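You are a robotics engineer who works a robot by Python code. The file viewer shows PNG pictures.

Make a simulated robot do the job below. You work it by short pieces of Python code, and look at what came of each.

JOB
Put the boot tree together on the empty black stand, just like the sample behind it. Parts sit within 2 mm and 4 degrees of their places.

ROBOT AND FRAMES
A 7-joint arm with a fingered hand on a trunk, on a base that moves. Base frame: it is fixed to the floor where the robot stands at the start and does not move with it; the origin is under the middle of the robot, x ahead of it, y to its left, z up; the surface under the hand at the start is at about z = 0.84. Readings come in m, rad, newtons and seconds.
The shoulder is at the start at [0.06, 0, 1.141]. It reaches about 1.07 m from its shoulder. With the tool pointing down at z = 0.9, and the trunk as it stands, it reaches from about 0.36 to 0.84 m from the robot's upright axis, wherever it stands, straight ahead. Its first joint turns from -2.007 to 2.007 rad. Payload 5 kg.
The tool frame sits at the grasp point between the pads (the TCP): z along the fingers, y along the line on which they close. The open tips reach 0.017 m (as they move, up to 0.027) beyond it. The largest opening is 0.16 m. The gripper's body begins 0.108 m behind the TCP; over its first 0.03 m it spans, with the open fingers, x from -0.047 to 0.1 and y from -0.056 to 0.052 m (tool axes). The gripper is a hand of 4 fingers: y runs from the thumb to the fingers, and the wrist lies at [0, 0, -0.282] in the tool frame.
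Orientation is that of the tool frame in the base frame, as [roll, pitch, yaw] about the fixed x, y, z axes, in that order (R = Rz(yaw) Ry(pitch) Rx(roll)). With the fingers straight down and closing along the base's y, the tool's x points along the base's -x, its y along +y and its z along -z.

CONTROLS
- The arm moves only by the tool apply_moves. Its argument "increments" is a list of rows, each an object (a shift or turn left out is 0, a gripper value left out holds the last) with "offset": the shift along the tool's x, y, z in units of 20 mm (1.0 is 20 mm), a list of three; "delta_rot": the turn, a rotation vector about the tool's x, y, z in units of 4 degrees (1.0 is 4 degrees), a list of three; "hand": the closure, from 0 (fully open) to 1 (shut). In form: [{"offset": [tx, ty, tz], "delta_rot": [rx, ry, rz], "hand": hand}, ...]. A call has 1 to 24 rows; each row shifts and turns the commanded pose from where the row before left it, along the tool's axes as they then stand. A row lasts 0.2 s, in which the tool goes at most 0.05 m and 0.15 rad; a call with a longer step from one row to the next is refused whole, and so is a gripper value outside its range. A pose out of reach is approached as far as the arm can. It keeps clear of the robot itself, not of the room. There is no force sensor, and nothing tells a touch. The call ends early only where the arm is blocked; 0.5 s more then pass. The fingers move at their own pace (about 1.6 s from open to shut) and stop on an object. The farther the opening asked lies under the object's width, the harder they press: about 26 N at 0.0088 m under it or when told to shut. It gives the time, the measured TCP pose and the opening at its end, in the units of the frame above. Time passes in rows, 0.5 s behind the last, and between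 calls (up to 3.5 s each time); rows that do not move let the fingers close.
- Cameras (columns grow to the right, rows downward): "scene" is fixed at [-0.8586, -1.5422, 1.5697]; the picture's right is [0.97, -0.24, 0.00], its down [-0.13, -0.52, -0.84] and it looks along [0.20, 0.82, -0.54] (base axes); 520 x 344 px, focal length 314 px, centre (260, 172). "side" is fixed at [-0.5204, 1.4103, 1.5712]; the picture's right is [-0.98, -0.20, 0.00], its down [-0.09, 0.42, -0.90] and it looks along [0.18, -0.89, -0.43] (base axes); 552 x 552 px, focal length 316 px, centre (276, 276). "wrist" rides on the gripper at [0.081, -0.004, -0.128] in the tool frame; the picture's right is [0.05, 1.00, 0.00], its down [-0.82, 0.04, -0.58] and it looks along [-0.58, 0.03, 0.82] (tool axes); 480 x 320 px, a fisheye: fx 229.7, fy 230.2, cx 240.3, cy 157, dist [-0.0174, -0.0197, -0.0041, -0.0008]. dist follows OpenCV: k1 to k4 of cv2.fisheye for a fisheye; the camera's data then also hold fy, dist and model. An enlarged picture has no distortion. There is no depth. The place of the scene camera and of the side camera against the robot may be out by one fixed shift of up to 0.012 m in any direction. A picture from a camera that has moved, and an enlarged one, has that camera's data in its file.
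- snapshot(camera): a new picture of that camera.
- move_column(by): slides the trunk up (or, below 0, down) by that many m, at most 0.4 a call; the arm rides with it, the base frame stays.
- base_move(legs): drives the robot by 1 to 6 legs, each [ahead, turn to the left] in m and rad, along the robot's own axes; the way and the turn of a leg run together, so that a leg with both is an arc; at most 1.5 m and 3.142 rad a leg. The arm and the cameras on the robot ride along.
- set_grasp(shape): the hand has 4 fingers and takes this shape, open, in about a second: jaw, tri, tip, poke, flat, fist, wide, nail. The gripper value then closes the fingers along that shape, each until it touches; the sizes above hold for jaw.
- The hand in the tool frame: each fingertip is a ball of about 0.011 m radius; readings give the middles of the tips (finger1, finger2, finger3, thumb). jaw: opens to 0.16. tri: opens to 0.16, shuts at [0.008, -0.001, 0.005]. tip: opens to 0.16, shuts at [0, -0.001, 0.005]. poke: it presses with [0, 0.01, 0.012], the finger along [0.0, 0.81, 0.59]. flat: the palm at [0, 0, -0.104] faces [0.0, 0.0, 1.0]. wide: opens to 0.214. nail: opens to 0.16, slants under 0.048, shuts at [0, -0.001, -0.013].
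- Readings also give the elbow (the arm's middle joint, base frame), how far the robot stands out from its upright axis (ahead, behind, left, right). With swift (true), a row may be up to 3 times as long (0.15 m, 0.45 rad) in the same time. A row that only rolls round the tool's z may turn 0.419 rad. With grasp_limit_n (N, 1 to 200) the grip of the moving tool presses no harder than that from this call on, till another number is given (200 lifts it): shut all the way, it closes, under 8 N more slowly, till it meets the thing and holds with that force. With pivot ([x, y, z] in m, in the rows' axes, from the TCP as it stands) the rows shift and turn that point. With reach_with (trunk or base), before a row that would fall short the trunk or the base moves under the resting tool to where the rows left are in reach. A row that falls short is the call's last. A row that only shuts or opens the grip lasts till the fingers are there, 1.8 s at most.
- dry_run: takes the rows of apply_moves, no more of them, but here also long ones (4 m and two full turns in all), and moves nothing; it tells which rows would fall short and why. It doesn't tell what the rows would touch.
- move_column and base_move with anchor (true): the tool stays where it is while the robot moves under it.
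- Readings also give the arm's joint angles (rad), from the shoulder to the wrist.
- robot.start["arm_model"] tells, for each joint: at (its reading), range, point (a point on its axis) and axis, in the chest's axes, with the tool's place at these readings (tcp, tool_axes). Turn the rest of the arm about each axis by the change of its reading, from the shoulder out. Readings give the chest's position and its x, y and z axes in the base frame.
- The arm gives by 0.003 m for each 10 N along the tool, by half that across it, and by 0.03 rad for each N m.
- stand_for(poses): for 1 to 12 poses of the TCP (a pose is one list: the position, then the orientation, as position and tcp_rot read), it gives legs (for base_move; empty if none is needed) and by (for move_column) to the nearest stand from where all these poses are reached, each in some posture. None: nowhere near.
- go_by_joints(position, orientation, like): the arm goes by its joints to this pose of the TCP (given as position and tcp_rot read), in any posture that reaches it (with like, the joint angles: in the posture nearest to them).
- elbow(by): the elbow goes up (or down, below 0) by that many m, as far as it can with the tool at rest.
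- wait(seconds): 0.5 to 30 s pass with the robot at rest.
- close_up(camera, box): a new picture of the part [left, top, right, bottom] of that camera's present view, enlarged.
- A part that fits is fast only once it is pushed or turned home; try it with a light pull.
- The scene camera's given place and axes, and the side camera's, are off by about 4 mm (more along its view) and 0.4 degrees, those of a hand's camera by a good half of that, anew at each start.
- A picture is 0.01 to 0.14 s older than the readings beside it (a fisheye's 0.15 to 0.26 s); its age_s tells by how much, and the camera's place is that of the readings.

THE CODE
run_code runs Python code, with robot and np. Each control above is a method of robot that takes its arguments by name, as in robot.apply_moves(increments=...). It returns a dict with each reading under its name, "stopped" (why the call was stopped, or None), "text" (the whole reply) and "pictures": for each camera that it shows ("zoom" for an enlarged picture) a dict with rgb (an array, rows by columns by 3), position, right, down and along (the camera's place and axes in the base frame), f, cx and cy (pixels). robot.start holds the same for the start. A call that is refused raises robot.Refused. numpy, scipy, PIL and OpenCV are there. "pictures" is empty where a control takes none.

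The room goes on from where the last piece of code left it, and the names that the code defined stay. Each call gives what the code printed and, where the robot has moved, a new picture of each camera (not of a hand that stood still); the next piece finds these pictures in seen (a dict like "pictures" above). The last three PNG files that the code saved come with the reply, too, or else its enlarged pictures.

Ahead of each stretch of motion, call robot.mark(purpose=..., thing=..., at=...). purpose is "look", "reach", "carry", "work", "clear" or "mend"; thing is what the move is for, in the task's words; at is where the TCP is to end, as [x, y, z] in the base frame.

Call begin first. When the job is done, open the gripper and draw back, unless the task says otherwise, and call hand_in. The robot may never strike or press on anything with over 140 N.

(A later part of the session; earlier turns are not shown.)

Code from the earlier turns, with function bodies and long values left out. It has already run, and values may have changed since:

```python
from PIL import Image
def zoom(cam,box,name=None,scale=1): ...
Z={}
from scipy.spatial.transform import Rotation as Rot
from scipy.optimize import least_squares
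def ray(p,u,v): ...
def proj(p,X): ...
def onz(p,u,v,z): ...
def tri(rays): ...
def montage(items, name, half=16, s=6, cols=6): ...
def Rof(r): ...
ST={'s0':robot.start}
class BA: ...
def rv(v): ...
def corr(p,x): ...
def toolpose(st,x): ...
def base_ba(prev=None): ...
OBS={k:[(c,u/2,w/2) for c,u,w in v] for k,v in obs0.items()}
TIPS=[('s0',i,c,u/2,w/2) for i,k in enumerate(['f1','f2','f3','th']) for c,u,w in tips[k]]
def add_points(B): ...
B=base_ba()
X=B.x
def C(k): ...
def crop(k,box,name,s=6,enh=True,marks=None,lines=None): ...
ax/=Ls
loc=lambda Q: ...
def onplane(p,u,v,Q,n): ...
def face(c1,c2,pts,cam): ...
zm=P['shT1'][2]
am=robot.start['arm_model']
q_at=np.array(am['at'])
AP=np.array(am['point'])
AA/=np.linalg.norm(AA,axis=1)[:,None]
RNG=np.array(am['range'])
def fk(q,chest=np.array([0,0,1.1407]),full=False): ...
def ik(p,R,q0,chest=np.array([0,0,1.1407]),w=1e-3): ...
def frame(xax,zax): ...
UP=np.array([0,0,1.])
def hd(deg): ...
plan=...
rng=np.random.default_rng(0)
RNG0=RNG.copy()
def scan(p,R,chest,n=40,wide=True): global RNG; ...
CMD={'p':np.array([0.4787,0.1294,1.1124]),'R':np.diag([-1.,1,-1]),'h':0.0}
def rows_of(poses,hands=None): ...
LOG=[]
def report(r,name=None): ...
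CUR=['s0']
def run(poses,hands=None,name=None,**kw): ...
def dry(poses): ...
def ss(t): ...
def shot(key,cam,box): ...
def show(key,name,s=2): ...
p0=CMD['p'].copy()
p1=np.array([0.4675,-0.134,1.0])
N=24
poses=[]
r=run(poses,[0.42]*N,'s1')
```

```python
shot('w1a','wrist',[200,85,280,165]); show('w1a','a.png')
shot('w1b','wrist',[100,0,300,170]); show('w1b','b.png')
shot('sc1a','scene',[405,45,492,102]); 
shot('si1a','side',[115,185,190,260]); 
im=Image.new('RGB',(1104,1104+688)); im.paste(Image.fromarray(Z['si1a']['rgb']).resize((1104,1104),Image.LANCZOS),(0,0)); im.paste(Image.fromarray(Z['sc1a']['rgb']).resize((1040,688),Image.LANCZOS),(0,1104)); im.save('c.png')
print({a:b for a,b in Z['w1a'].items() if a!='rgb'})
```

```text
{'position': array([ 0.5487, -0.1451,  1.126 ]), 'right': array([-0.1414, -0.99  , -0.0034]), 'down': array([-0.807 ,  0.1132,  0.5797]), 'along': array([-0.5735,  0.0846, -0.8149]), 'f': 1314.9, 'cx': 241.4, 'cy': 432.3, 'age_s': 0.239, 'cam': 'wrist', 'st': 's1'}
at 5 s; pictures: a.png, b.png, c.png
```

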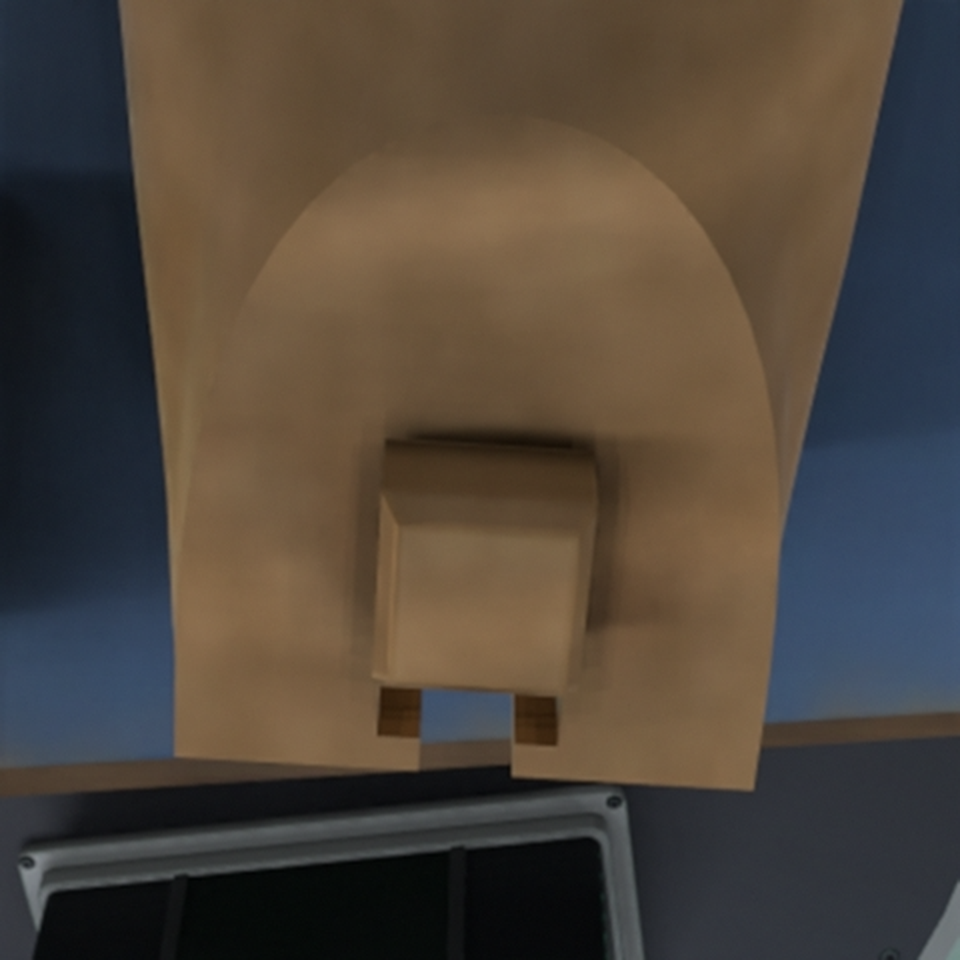

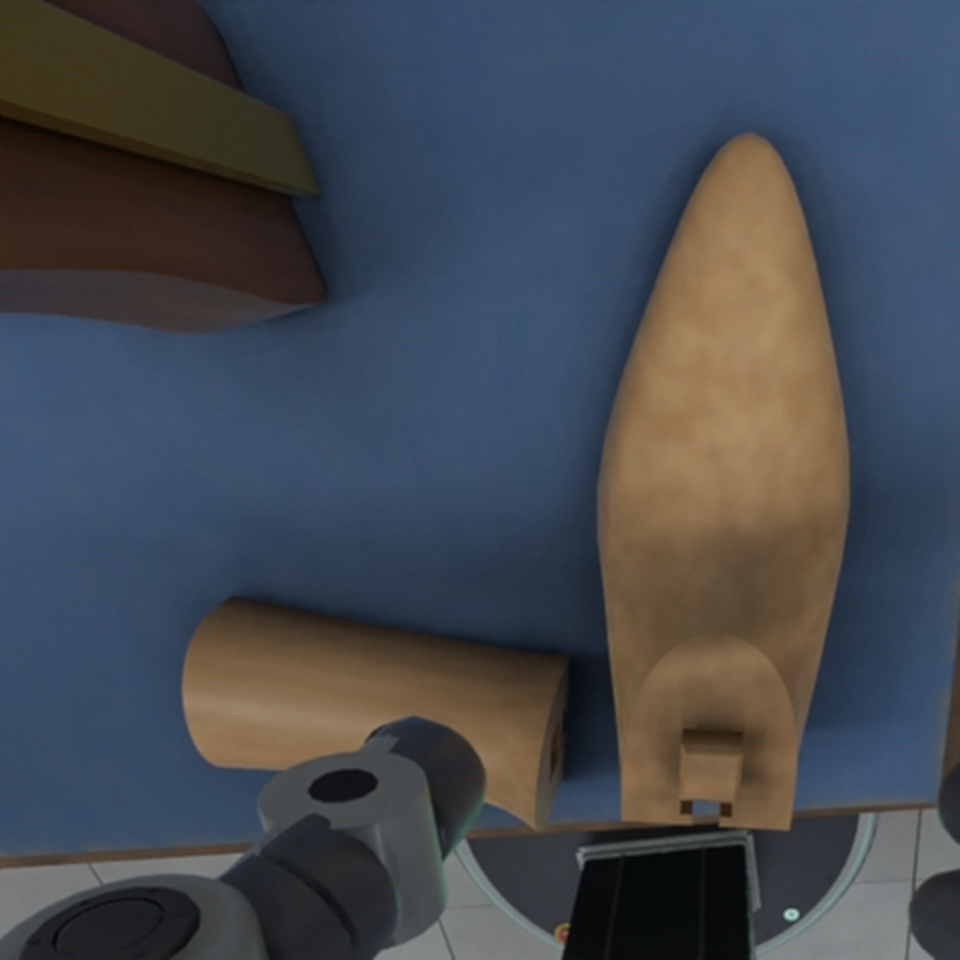

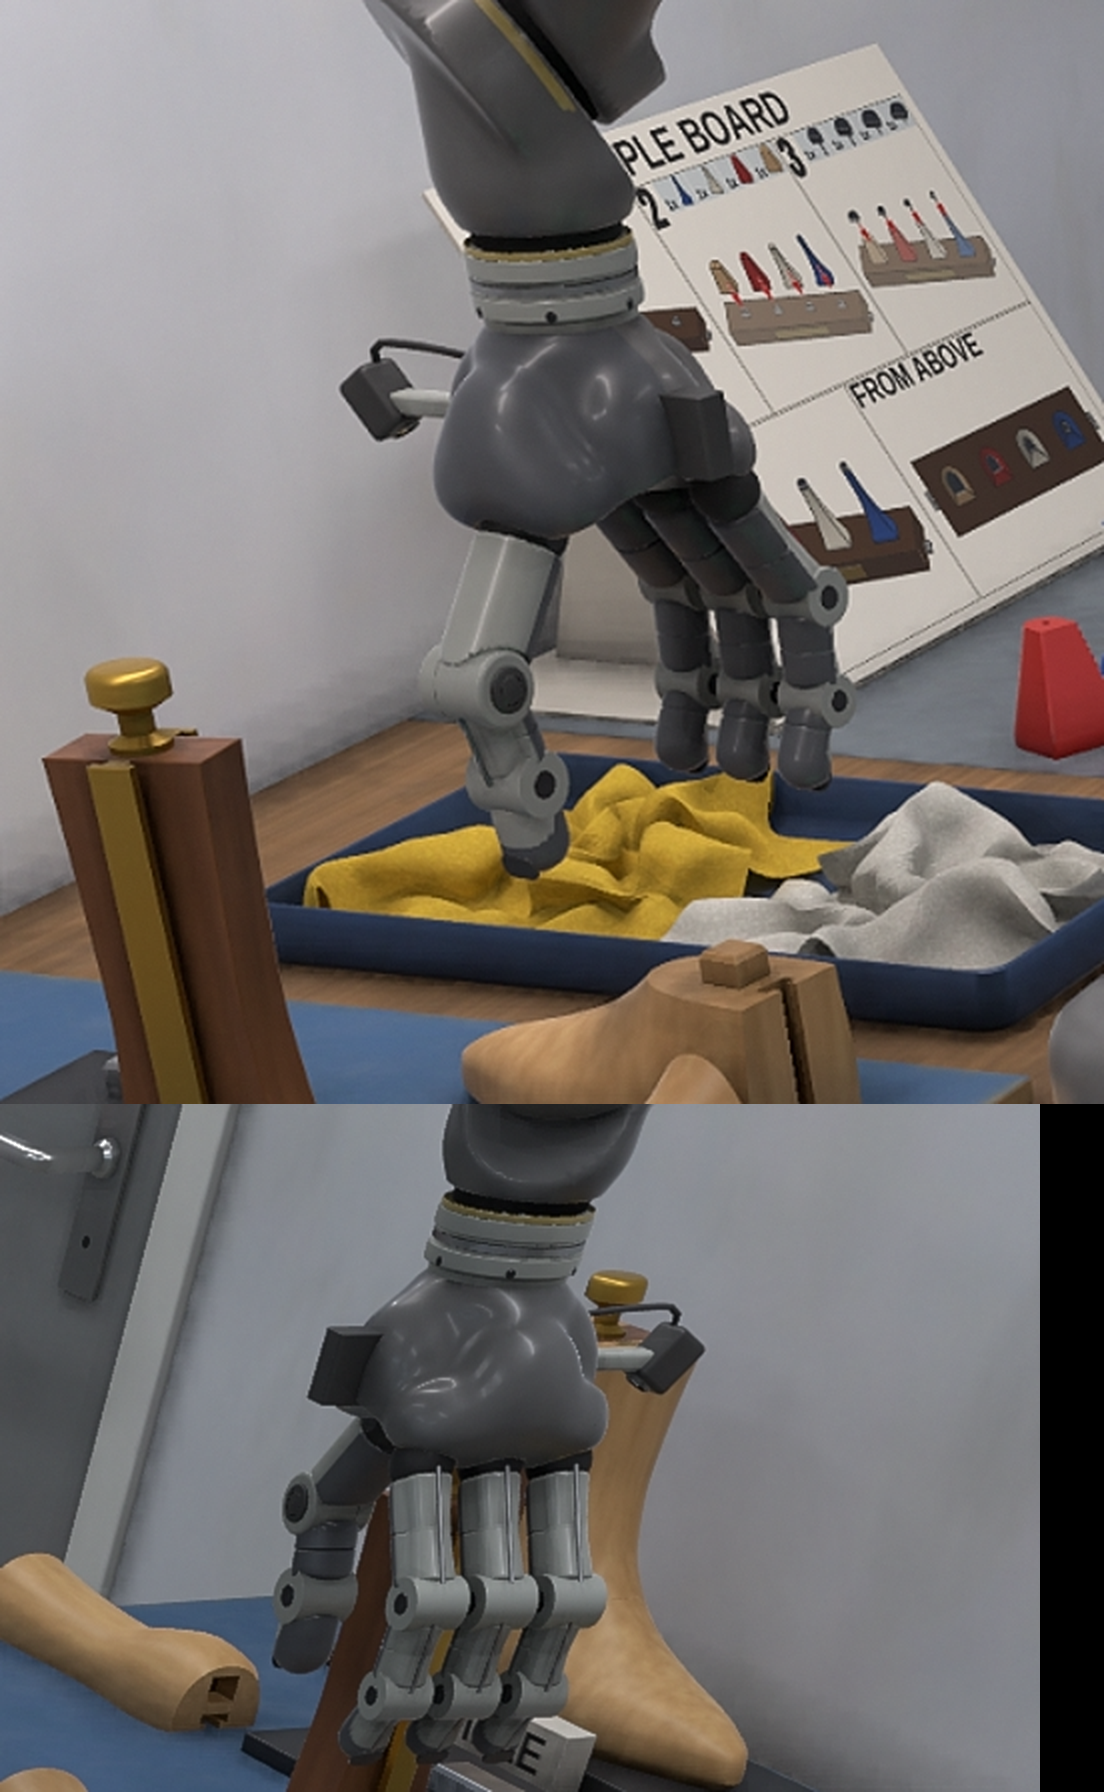

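```python
DIM=dict(sL=140,sW=49.5,sT=10.5,lx0=-13,lx1=42.5,lw=9.5,lh=13,c=2,px0=-110,px1=-96,pw=7,ph=13,
 fh=70,fw=27,fb=27,nw=4,nd=4.5,hw=8,hd=9,tx0=17,tx1=35,tw=9.3,th=12,
 H=190,sw=29.5,mx0=16,mx1=36,mw=10,bw=25.5,ox0=16,ox1=30,ow=8,kt=14,rw=7,rn=3.5,rd0=5,rd1=8.5,kx=-65)
_cc={}
class DV:
    def __init__(s,x): s.x=x
    def __getitem__(s,k): return s.x['D '+k][0]
def mp(e,x):
    if e not in _cc: _cc[e]=compile(e,'','eval')
    return np.array(eval(_cc[e],{},DV(x)),float)*1e-3
INST={}   # name -> (p0,R0,sig) ; variable is a correction
def ipose(n,x):
    p,R,_=INST[n]; e=x['I '+n]; return p+e[3:],rv(e[:3])@R
def wp(n,e,x):
    p,R=ipose(n,x); return p+R@mp(e,x)
FLAT=[2e-4,2e-4,1,1,1,1]; FREE=[1]*6
INST['stand']=(np.array([0.7009,0,0.8604]),frame(hd(86.94),UP),FLAT)
INST['sastand']=(np.array([0.8455,0.1185,0.8604]),frame(hd(-93.05),UP),FLAT)
INST['foot0']=(np.array([0.4135,-0.1237,0.8498]),frame(hd(-10.9),UP),FLAT)
INST['key0']=(np.array([0.591,-0.0165,0.8498]),frame(hd(96),UP),FLAT)
INST['shin0']=(np.array([0.4257,-0.0697,0.8498]),frame(UP,hd(74)),FLAT)
INST['heel0']=(np.array([0.670,0.180,0.8498]),frame(-UP,hd(87)),FLAT)
PTS=[] # inst,expr,pic,u,v,sig
EDG=[] # inst,e1,e2,pic,pts,sig
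EXTRA=[]
def pt(n,e,*obs,s=2,sig=0.8):
    for c,u,v in obs: PTS.append((n,e,c,u/s,v/s,sig))
def solve(verbose=True,loss='soft_l1'):
    global X,B
    B=base_ba(X)
    B.x={k:v for k,v in B.x.items() if not(k[:2]=='P ' and k[2:] not in OBS) and not(k[:2]=='I ' and k[2:] not in INST)}
    for k,v in DIM.items(): B.var('D '+k,[v],DSIG.get(k,3.0))
    B.var('zm',[0.85],0.01)
    for n,(p,R,sg) in INST.items():
        B.var('I '+n,np.zeros(6),sg)
        if n.endswith('0'): B.add('onmat '+n,lambda x,n=n:(ipose(n,x)[0][2]-x['zm'][0])/2e-4)
        if n.endswith('stand'): B.add('onmat '+n,lambda x,n=n:(wp(n,'0,0,-sT',x)[2]-x['zm'][0])/3e-4)
    add_points(B)
    for n,e,c,u,v,sg in PTS: B.add(f'{n} {e} {c}',lambda x,n=n,e=e,c=c,u=u,v=v,sg=sg:(proj(corr(Z[c],x),wp(n,e,x))[0]-[u,v])/sg)
    for n,e1,e2,c,q,sg in EDG:
        def f(x,n=n,e1=e1,e2=e2,c=c,q=q,sg=sg):
            a,b=proj(corr(Z[c],x),np.array([wp(n,e1,x),wp(n,e2,x)])); d=(b-a)/np.linalg.norm(b-a)
            return ((q-a)@np.array([-d[1],d[0]]))/sg
        B.add(f'edge {n} {e1} | {e2} {c}',f)
    for l,f in EXTRA: B.add(l,f)
    B.solve(verbose=verbose,loss=loss); X=B.x
DSIG={}
def dims(): print(', '.join(f"{k}={X['D '+k][0]:.1f}({B.sd['D '+k][0]:.1f})" for k in DIM))
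def pinst(n):
    p,R=ipose(n,X); print(n,p,'x',R[:,0],'z',R[:,2],'hdg x %.2f z %.2f'%(np.degrees(np.arctan2(R[1,0],R[0,0])),np.degrees(np.arctan2(R[1,2],R[0,2]))),'sd',(B.sd['I '+n]*1000).round(1))
old=dict(OBS)
for k,n,e in [('stA','stand','sL,sW,0'),('stB','stand','sL,-sW,0'),('stD','stand','-sL,-sW,0'),('saA','sastand','-sL,-sW,0'),('saC','sastand','sL,-sW,0'),
  ('ftR','foot0','0,-fw,fh'),('ftL','foot0','0,fw,fh'),('shT1','shin0','0,-sw,H-fh'),('shT2','shin0','0,sw,H-fh'),('kyA','key0','kt,sw,H'),('kyB','key0','-kt,sw,H'),('sk1','sastand','kx-kt,-sw,H'),('sk2','sastand','kx+kt,-sw,H')]:
    pt(n,e,*OBS.pop(k),s=1)
SAMEZ=[['lb1','lb2']]
pt('stand','-sL,sW,0',('sc1',738,570))
pt('foot0','0,fw,fh',('w1a',175,756));pt('foot0','0,-fw,fh',('w1a',754,790))
pt('foot0','0,nw,fh',('w1a',419,770),('w1',375,432.5));pt('foot0','0,-nw,fh',('w1a',511,776),('w1',347,425))
pt('foot0','nd,hw,fh',('w1a',377,736),('w1',390,450.5));pt('foot0','nd,-hw,fh',('w1a',557,746),('w1',337,436.3))
pt('foot0','hd,hw,fh',('w1',394.5,466.5));pt('foot0','hd,-hw,fh',('w1',341.5,452))
pt('foot0','tx1,tw,fh',('w1a',386,439),('w1',415,547),('si1',811,454));pt('foot0','tx1,-tw,fh',('w1a',595,449),('sc1',356,466))
pt('foot0','tx0,tw,fh',('sc1',288.6,448.6),('si1',854,460),('w1',401,491));pt('foot0','tx0,-tw,fh',('sc1',309,466.6),('si1',888,444))
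pt('foot0','tx1-c,tw-c,fh+th',('w1a',400,523),sig=1.5);pt('foot0','tx1-c,-tw+c,fh+th',('w1a',578,533),sig=1.5);pt('foot0','tx0+c,tw-c,fh+th',('w1a',390,686),('w1',371,497),sig=1.5);pt('foot0','tx0+c,-tw+c,fh+th',('w1a',562,695),sig=1.5)
pt('foot0','0,fb,0',('si1',886,679));pt('foot0','0,-fb,0',('si1',988,627),('sc1',246,657))
pt('key0','kt,-sw,H',('w2',102,620),('si1a',43,758));pt('key0','-kt,-sw,H',('sc2',352,327))
pt('key0','kt+rd1,rw,H',('w2',87,496));pt('key0','kt+rd1,-rw,H',('w2',110.5,551));pt('key0','kt+rd0,rw,H',('w2',66,496.5));pt('key0','kt+rd0,-rw,H',('w2',90,552.5))
pt('key0','kt,rn,H',('w2',54.5,511.5));pt('key0','kt,-rn,H',('w2',64.5,539.5))
pt('key0','kt+rd1,rw,H',('si1',149,208));pt('key0','kt+rd1,-rw,H',('si1',100,207))
pt('shin0','0,-fw,0',('sc1',71,572.6),('si1',889,727));pt('shin0','0,fw,0',('w1b',569,658));pt('shin0','0,sw,H-fh',('w1b',236,598))
pt('shin0','mx1,-mw,0',('sc1',69.8,247.3),s=1);pt('shin0','mx1,mw,0',('sc1',93,247.3),s=1);pt('shin0','mx0,mw,0',('sc1',87,268.5),s=1);pt('shin0','mx0,-mw,0',('sc1',64,268.5),s=1)
pt('shin0','hd,-hw,0',('sc1',62.3,277.3),s=1);pt('shin0','hd,hw,0',('sc1',83.3,277.5),s=1)
pt('heel0','0,bw,0',('sc1',214,325));pt('heel0','0,-bw,0',('sc1',317,319))
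for e,u,v in [('-ox1,ow,0',134,129.3),('-ox1,-ow,0',150.3,128.4),('-ox0,-ow,0',146.7,143),('-ox0,ow,0',130.5,144.3),('-hd,hw,0',128,152.3),('-hd,-hw,0',143.7,151.4),('-nd,-hw,0',143,155.3),('-nd,hw,0',127.2,156.3)]: pt('heel0',e,('sc1',u,v),s=1)
pt('heel0','0,sw,H',('si2',475,978),('w3',765,420));pt('heel0','0,-sw,H',('si2',333,957))
pt('heel0','0,bw,0',('w3',116,372),sig=2)
for e,c,u,v in [('lx0,lw,0','sc1',308.5,218.5),('lx0,-lw,0','sc1',329.5,218),('px1,pw,0','sc1',380.5,256),('px0,pw,0','sc1',393,261.5),('px0,-pw,0','sc1',409.5,260.5),('lx0,lw,0','w2',144.7,200.7),('lx1,lw,0','w2',216.5,206.3),
  ('lx0+c,lw-c,lh','w2',142.5,213),('lx1-c,lw-c,lh','w2',211.5,218),('lx1-c,-lw+c,lh','w2',212.5,235),('lx0+c,-lw+c,lh','w2',143.7,230),('lx1-c,lw-c,lh','sc1',273,182.3),('lx1-c,-lw+c,lh','sc1',289.5,181),('lx0+c,-lw+c,lh','sc1',329.5,202),('lx0+c,lw-c,lh','sc1',313,203)]: pt('stand',e,(c,u,v),s=1,sig=1.2)
TIPS+=[('s1',0,'si1a',683/2,746/2),('s1',1,'si1a',744/2,755/2),('s1',2,'si1a',806/2,763/2),('s1',3,'sc1a',301/2,(1646-1104)/2)]
solve(); dims()
for n in INST: pinst(n)
for k in ['side','scene','shift','wrist','pose s0','pose s1','zm']: print(k,X[k],(B.sd[k]*1000).round(1))
```

```text
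cost 76.77102362019123 n 373 vars 114
  big foot0 0,fw,fh si1 [-2.8 -0.8]
  big stand -sL,sW,0 sc1 [ 1.4 -4.4]
  big foot0 0,-fb,0 sc1 [-4.5  0.4]
sL=139.3(0.4), sW=49.7(0.3), sT=10.8(0.4), lx0=-12.1(0.6), lx1=42.8(0.6), lw=9.4(0.4), lh=14.7(0.5), c=1.4(0.1), px0=-110.6(1.1), px1=-96.0(1.5), pw=7.0(0.8), ph=13.0(3.0), fh=70.6(0.3), fw=26.9(0.1), fb=26.0(0.5), nw=4.3(0.1), nd=3.7(0.1), hw=8.2(0.1), hd=8.6(0.3), tx0=15.5(0.3), tx1=33.7(0.2), tw=8.8(0.1), th=12.6(0.4), H=190.2(0.5), sw=29.7(0.2), mx0=16.4(0.5), mx1=34.2(0.5), mw=9.0(0.3), bw=26.0(0.6), ox0=16.1(0.6), ox1=29.6(0.6), ow=8.2(0.4), kt=14.3(0.3), rw=8.1(0.2), rn=4.0(0.3), rd0=4.3(0.3), rd1=9.0(0.3), kx=-64.9(0.6)
stand [0.701  0.0005 0.8616] x [ 0.0553  0.9985 -0.    ] z [-0.  0.  1.] hdg x 86.83 z 94.02 sd [0.2 0.2 2.8 0.9 0.6 0.9]
sastand [0.8459 0.1185 0.8614] x [-0.0522 -0.9986  0.    ] z [0. 0. 1.] hdg x -92.99 z 24.20 sd [0.2 0.2 3.  1.2 0.8 0.9]
foot0 [ 0.4143 -0.1228  0.8507] x [ 0.9787 -0.2053  0.    ] z [-0.  0.  1.] hdg x -11.85 z 174.17 sd [0.2 0.2 3.2 0.5 0.5 0.8]
key0 [ 0.5921 -0.0158  0.8506] x [-0.0996  0.995  -0.    ] z [-0. -0.  1.] hdg x 95.72 z -179.01 sd [0.2 0.2 8.5 0.6 0.6 0.8]
shin0 [ 0.4238 -0.0681  0.8508] x [0. 0. 1.] z [ 0.2931  0.9561 -0.    ] hdg x 54.16 z 72.96 sd [0.2 0.2 3.9 0.6 0.6 0.7]
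heel0 [0.6691 0.1783 0.8509] x [-0.  0. -1.] z [0.0512 0.9987 0.    ] hdg x 106.96 z 87.06 sd [0.2 0.2 4.8 1.  0.8 0.8]
side [-0.0024  0.0012  0.0031  0.0014 -0.0002  0.0003] [1.3 1.7 1.4 2.8 2.6 4.1]
scene [-0.0042 -0.0006  0.0007  0.0002 -0.0002  0.0038] [1.3 1.7 1.6 2.7 2.6 4.3]
shift [-0.0047  0.0037 -0.0018] [3.9 3.4 3.1]
wrist [ 0.0008 -0.0024 -0.0003 -0.0003  0.0009  0.0019] [1.8 1.7 1.6 0.6 0.6 0.7]
pose s0 [-0.0001  0.0003 -0.0008  0.0002  0.0001  0.0002] [1.1 1.1 1.2 0.5 0.6 0.5]
pose s1 [ 0.0003  0.0001  0.0008 -0.0002 -0.0001 -0.0002] [1.2 1.2 1.2 0.5 0.6 0.5]
zm [0.8507] [0.8]
at 5 s; pictures: none, as the robot has not moved
```

```python
shot('w1c','wrist',[150,75,230,155]); shot('w1d','wrist',[90,0,170,60]); shot('w1e','wrist',[200,0,290,90])
p,R=ipose('foot0',X)
for uv in [(750,132),(700,180),(660,280),(620,385),(598,490),(603,580),(612,680),(790,180),(820,290),(842,400),(850,480),(838,580),(815,690)]:
    print(uv,(R.T@(onz(C('w1b'),uv[0]/2,uv[1]/2,0.868)-p)*1000).round(1))
# side profile of the foot on its middle plane
for uv in [(533,555),(545,525),(600,503),(680,485),(730,460),(750,440)]:
    print('profile',(R.T@(onplane(C('si1'),uv[0]/2,uv[1]/2,p,R[:,1])-p)*1000).round(1))
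for e in ['0,fw,0','0,-fw,0','0,sw,H-fh']: print('shin in foot frame',(R.T@(wp('shin0',e,X)-p)*1000).round(1))
ps,Rs=ipose('shin0',X)
for uv in [(795,537),(760,575),(700,640),(600,700),(515,726)]:
    print('shin profile',(Rs.T@(onplane(C('si1'),uv[0]/2,uv[1]/2,ps,Rs[:,1])-ps)*1000).round(1))
show('w1c','a.png');show('w1d','b.png')
```

```text
(750, 132) [170.2  -0.1  17.3]
(700, 180) [160.5  11.7  17.3]
(660, 280) [139.5  21.3  17.3]
(620, 385) [114.5  32.2  17.3]
(598, 490) [86.3 39.1 17.3]
(603, 580) [59.1 38.  17.3]
(612, 680) [24.3 35.4 17.3]
(790, 180) [161.9 -11.1  17.3]
(820, 290) [140.1 -22.   17.3]
(842, 400) [115.  -32.1  17.3]
(850, 480) [ 94.2 -38.1  17.3]
(838, 580) [ 64.2 -39.2  17.3]
(815, 690) [ 25.4 -37.2  17.3]
profile [178.3   0.    7.7]
profile [169.9   0.   20.3]
profile [142.2  -0.   32.9]
profile [103.8  -0.   45.5]
profile [79.1  0.  58.4]
profile [68.5 -0.  67.3]
shin in foot frame [24.8 53.1  0.1]
shin in foot frame [-28.7  57.9   0.1]
shin in foot frame [ 38.5 171.9   0.1]
shin profile [64.  -0.   2.8]
shin profile [56.5 -0.  19.2]
shin profile [43.9 -0.  47. ]
shin profile [38.9  0.  88.9]
shin profile [ 42.5  -0.  121.5]
at 5 s; pictures: a.png, b.png
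```

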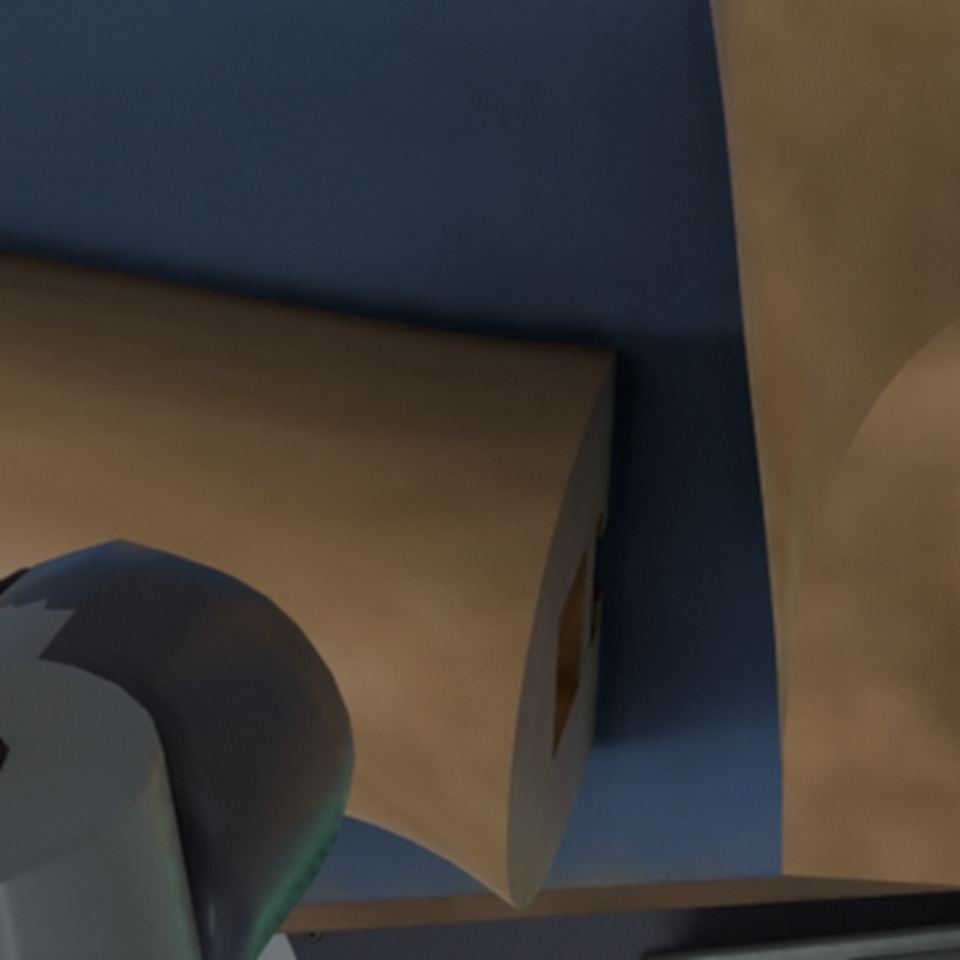

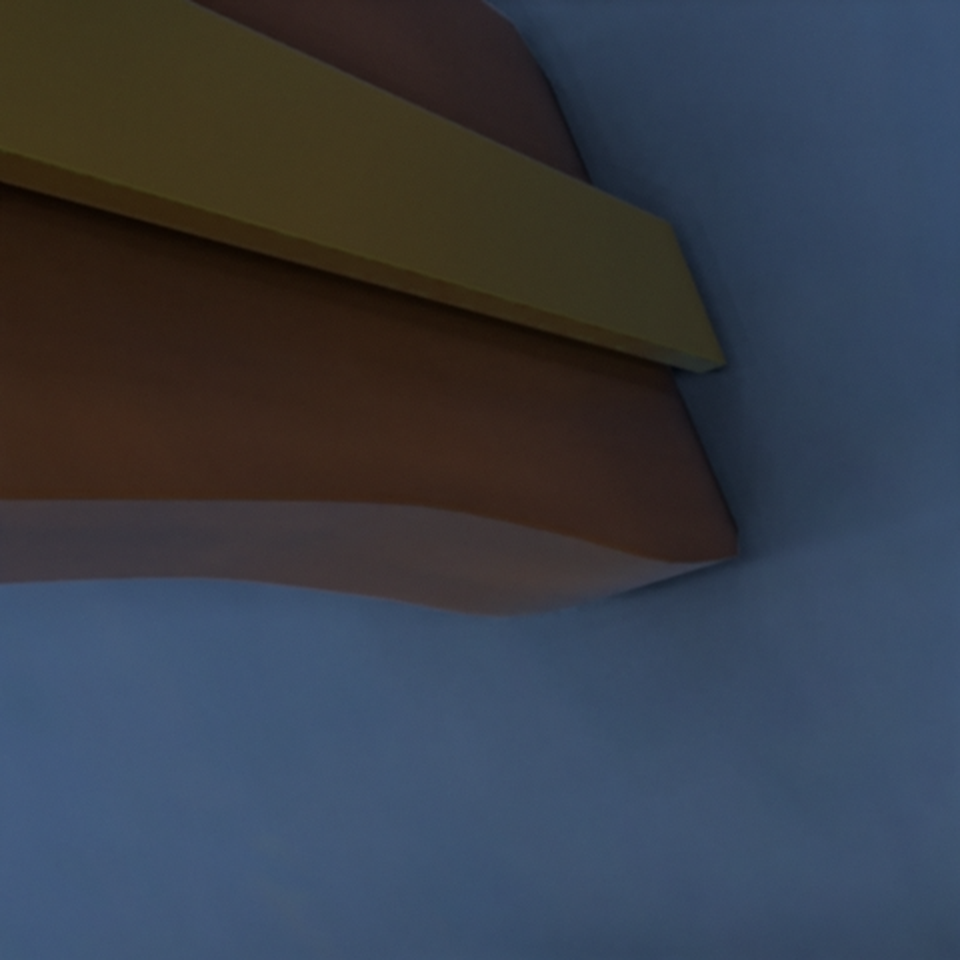

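```python
from scipy.spatial.transform import Slerp
def line(p1,R1,n,p0=None,R0=None,ease=True):
    p0=CMD['p'] if p0 is None else p0; R0=CMD['R'] if R0 is None else R0
    w=Rot.from_matrix(R1@R0.T).as_rotvec(); out=[]
    for i in range(1,n+1):
        t=ss(i/n) if ease else i/n; out.append((p0+(np.array(p1)-p0)*t,rv(w*t)@R0))
    return out
pf,Rf=ipose('foot0',X)
Rg=frame(Rf[:,0],-UP); pg=pf+Rf@np.array([0.060,0,0.027])+Rg[:,1]*0.001
print(pg)
robot.mark(purpose='reach',thing='foot of the boot tree',at=[float(a) for a in pg])
poses=line(pg,Rg,9)
r=run(poses,[0.37]*9,'s2')
shot('w2a','wrist',[190,130,290,230]); shot('w2b','wrist',[100,20,380,300]); shot('sc2a','scene',[400,70,487,127])
show('w2a','a.png'); show('w2b','b.png'); show('sc2a','c.png')
```

```text
[ 0.4728 -0.1361  0.8777]
t 7.5 stopped None pos [0.4727, -0.1353, 0.8778] meas-cmd mm [-0.1  0.8  0.1] mrad [ 0.6 -0.1 -0.2] open 0.0991
 q [-0.113, 0.478, -0.489, 2.169, 0.232, 0.675, 0.93] elbow [0.2681, 0.0044, 1.4685] chest [0.0002, -0.0001, 1.1412]
 tips [[0.0303, 0.0614, 0.0058], [-0.0006, 0.0614, 0.0068], [-0.0303, 0.0608, 0.0064], [0.0, -0.0629, 0.0041]]
 fk-cmd [-0.4  0.1  0.8] [ 0.8 -0.5  0.9]
at 7 s; pictures: scene, wrist, side, a.png, b.png, c.png
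```

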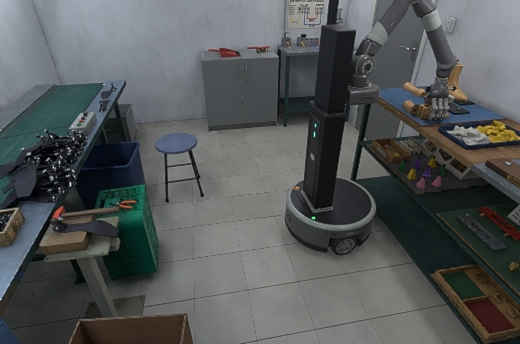

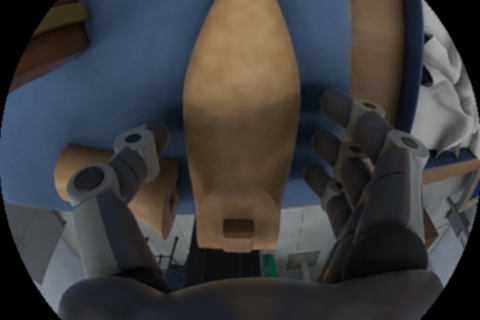

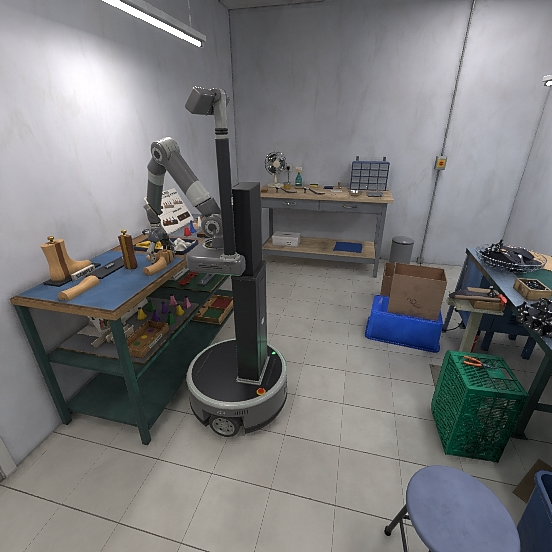

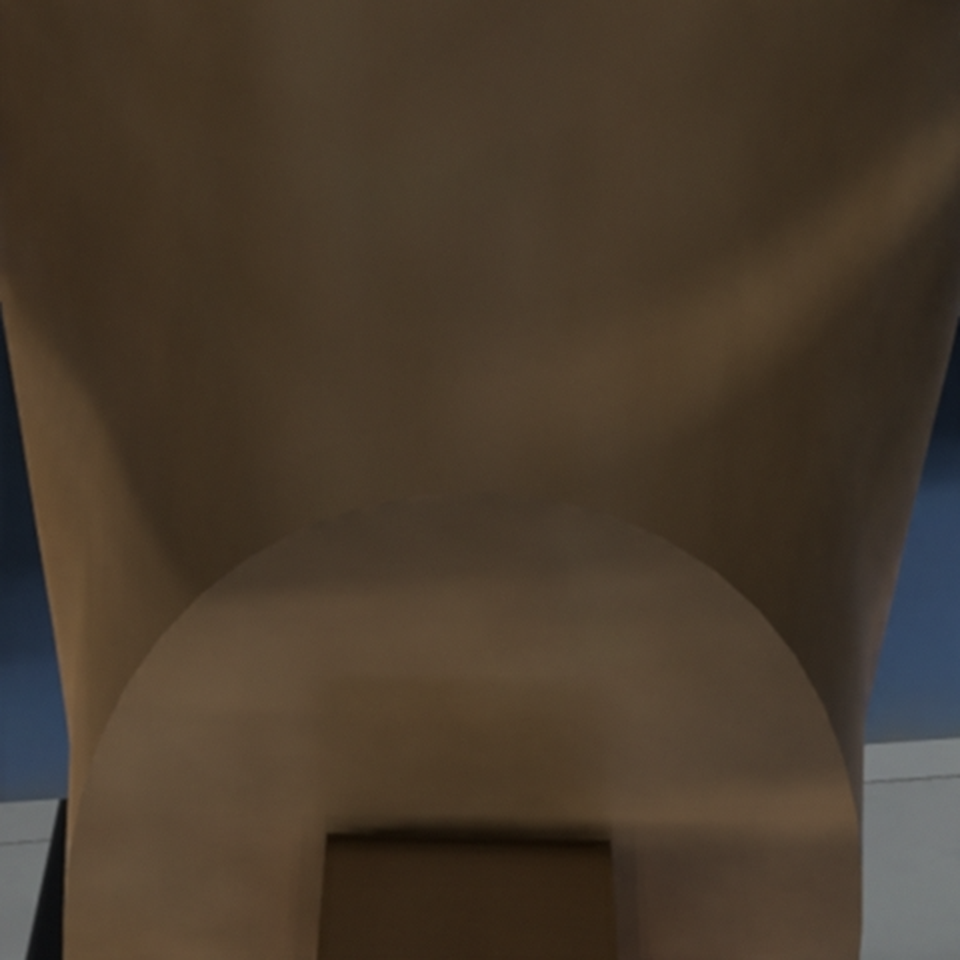

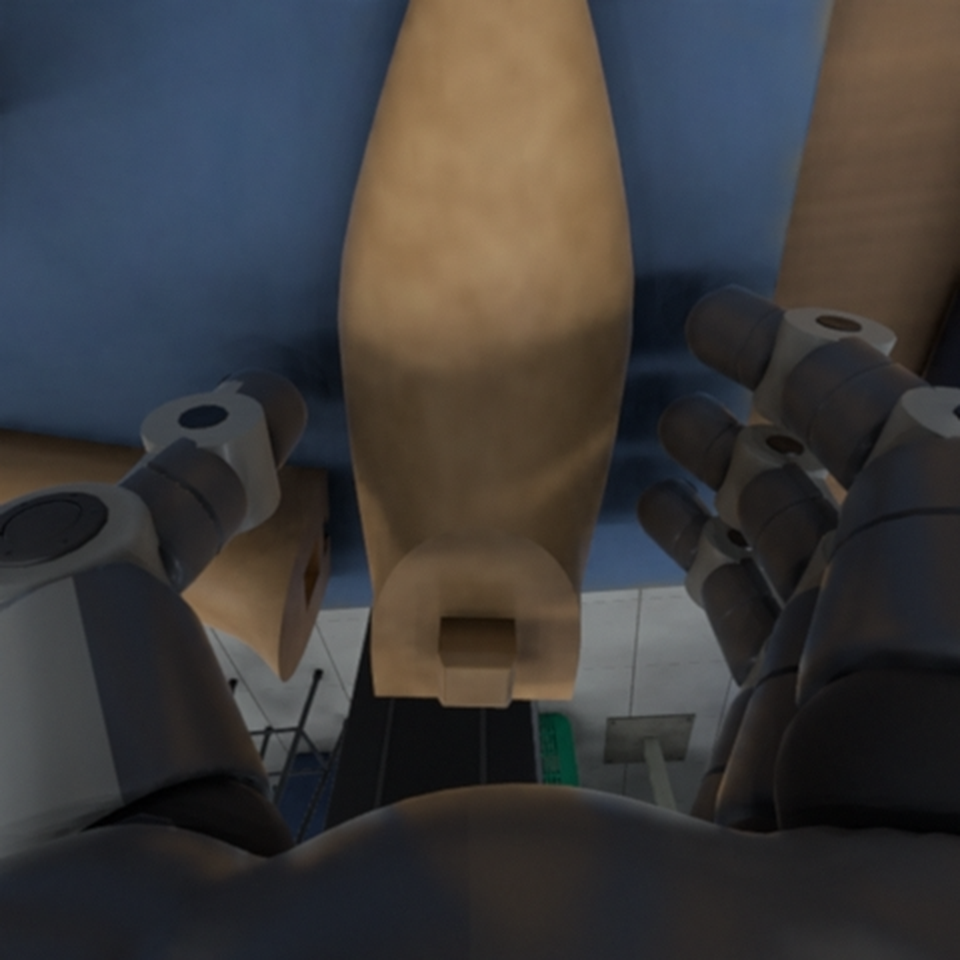

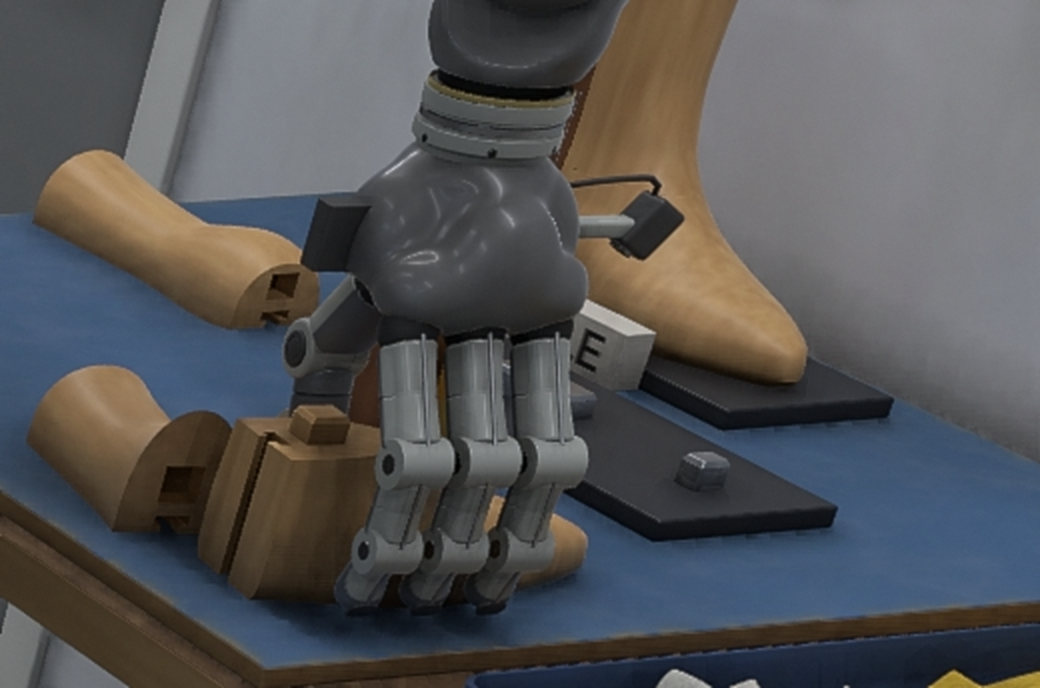

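```python
BOXF=[188,170,288,270]
shot('w2c','wrist',BOXF); shot('w2d','wrist',[170,0,310,140])
def hold(n=1): return [(CMD['p'].copy(),CMD['R'].copy())]*n
r=run(hold(1),[1.0],'s3')
shot('w3c','wrist',BOXF); shot('w3d','wrist',[170,0,310,140]); shot('sc3a','scene',[400,70,487,127]); shot('si3a','side',[125,215,195,285])
show('w2c','a.png'); show('w3c','b.png'); show('sc3a','c.png')
```

```text
t 9.6 stopped None pos [0.4725, -0.1356, 0.8778] meas-cmd mm [-0.3  0.5  0.1] mrad [-1.  -1.8 -0.2] open 0.0664
 q [-0.115, 0.476, -0.49, 2.169, 0.23, 0.674, 0.934] elbow [0.2663, 0.0018, 1.468] chest [0.0001, -0.0001, 1.1411]
 tips [[0.0303, 0.0425, 0.0067], [0.0, 0.0442, 0.0058], [-0.0298, 0.0421, 0.0062], [-0.0001, -0.0463, 0.004]]
 fk-cmd [0.2 0.1 1.6] [-1.  -2.5  0.2]
at 10 s; pictures: scene, wrist, side, a.png, b.png, c.png
```

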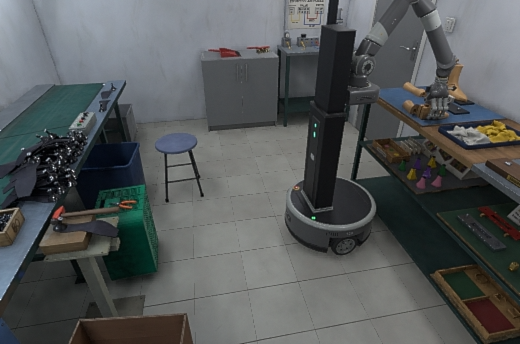

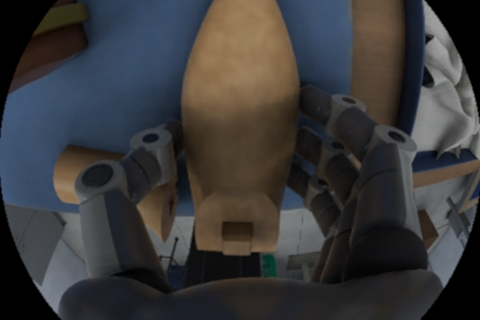

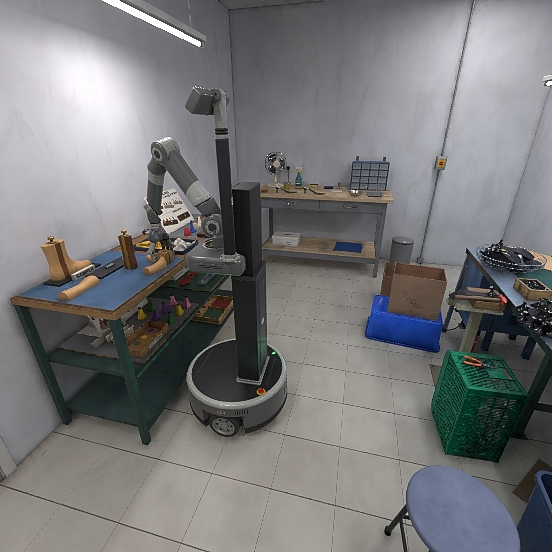

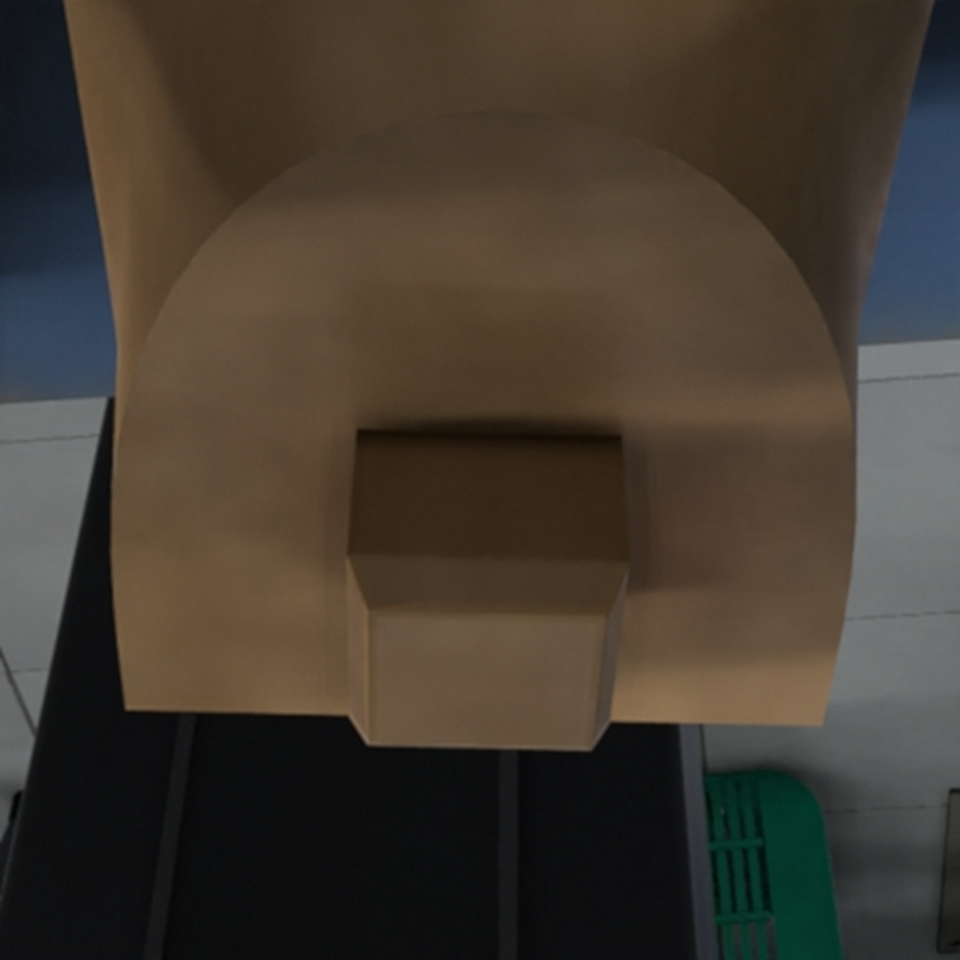

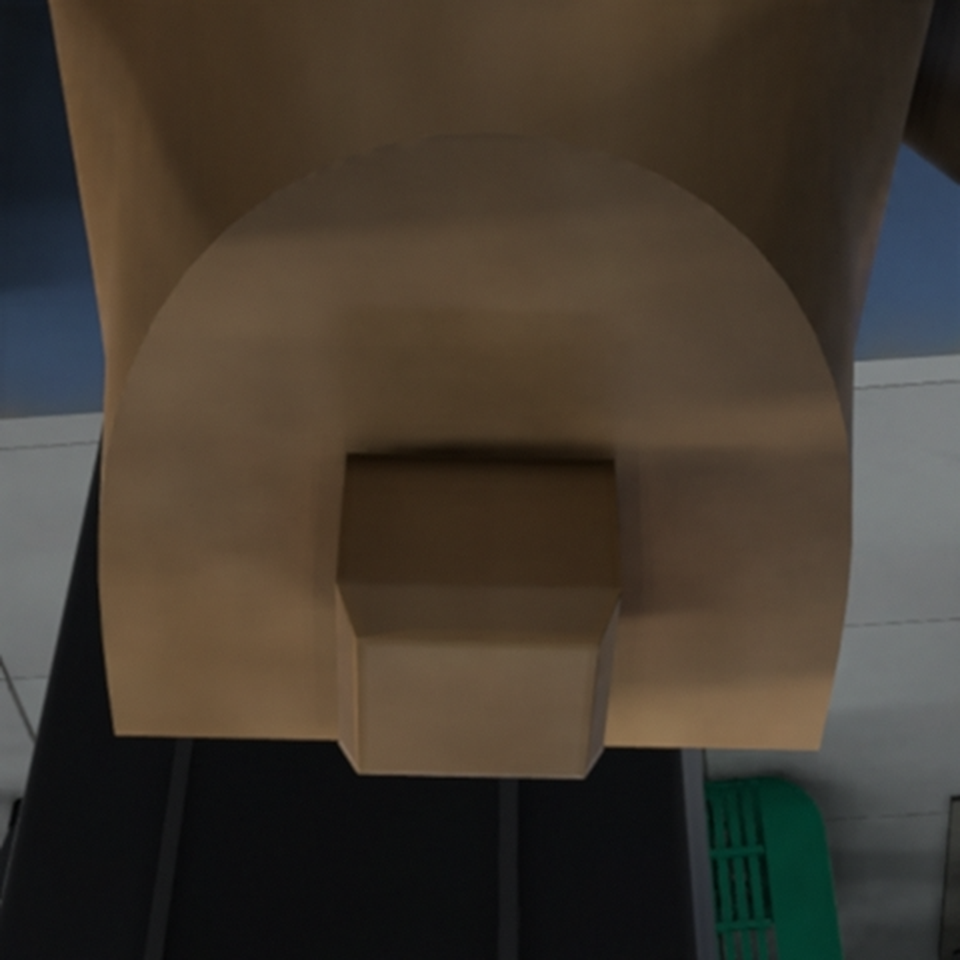

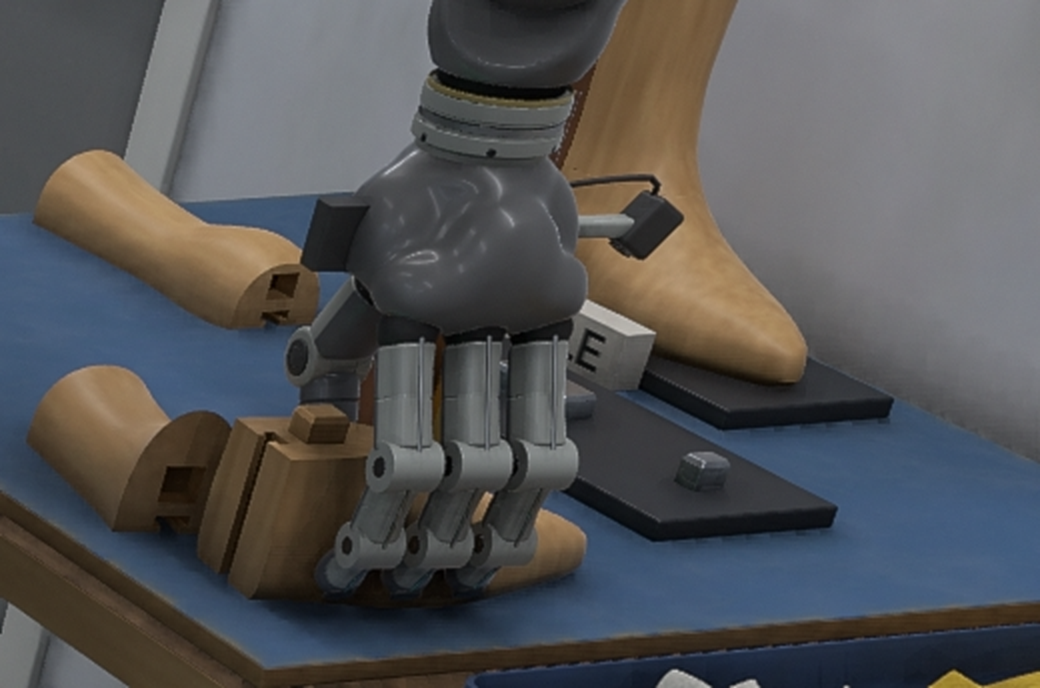

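```python
shot('w3e','wrist',[60,110,190,240])
show('w3e','a.png'); show('si3a','b.png')
```

```text
at 10 s; pictures: a.png, b.png
```

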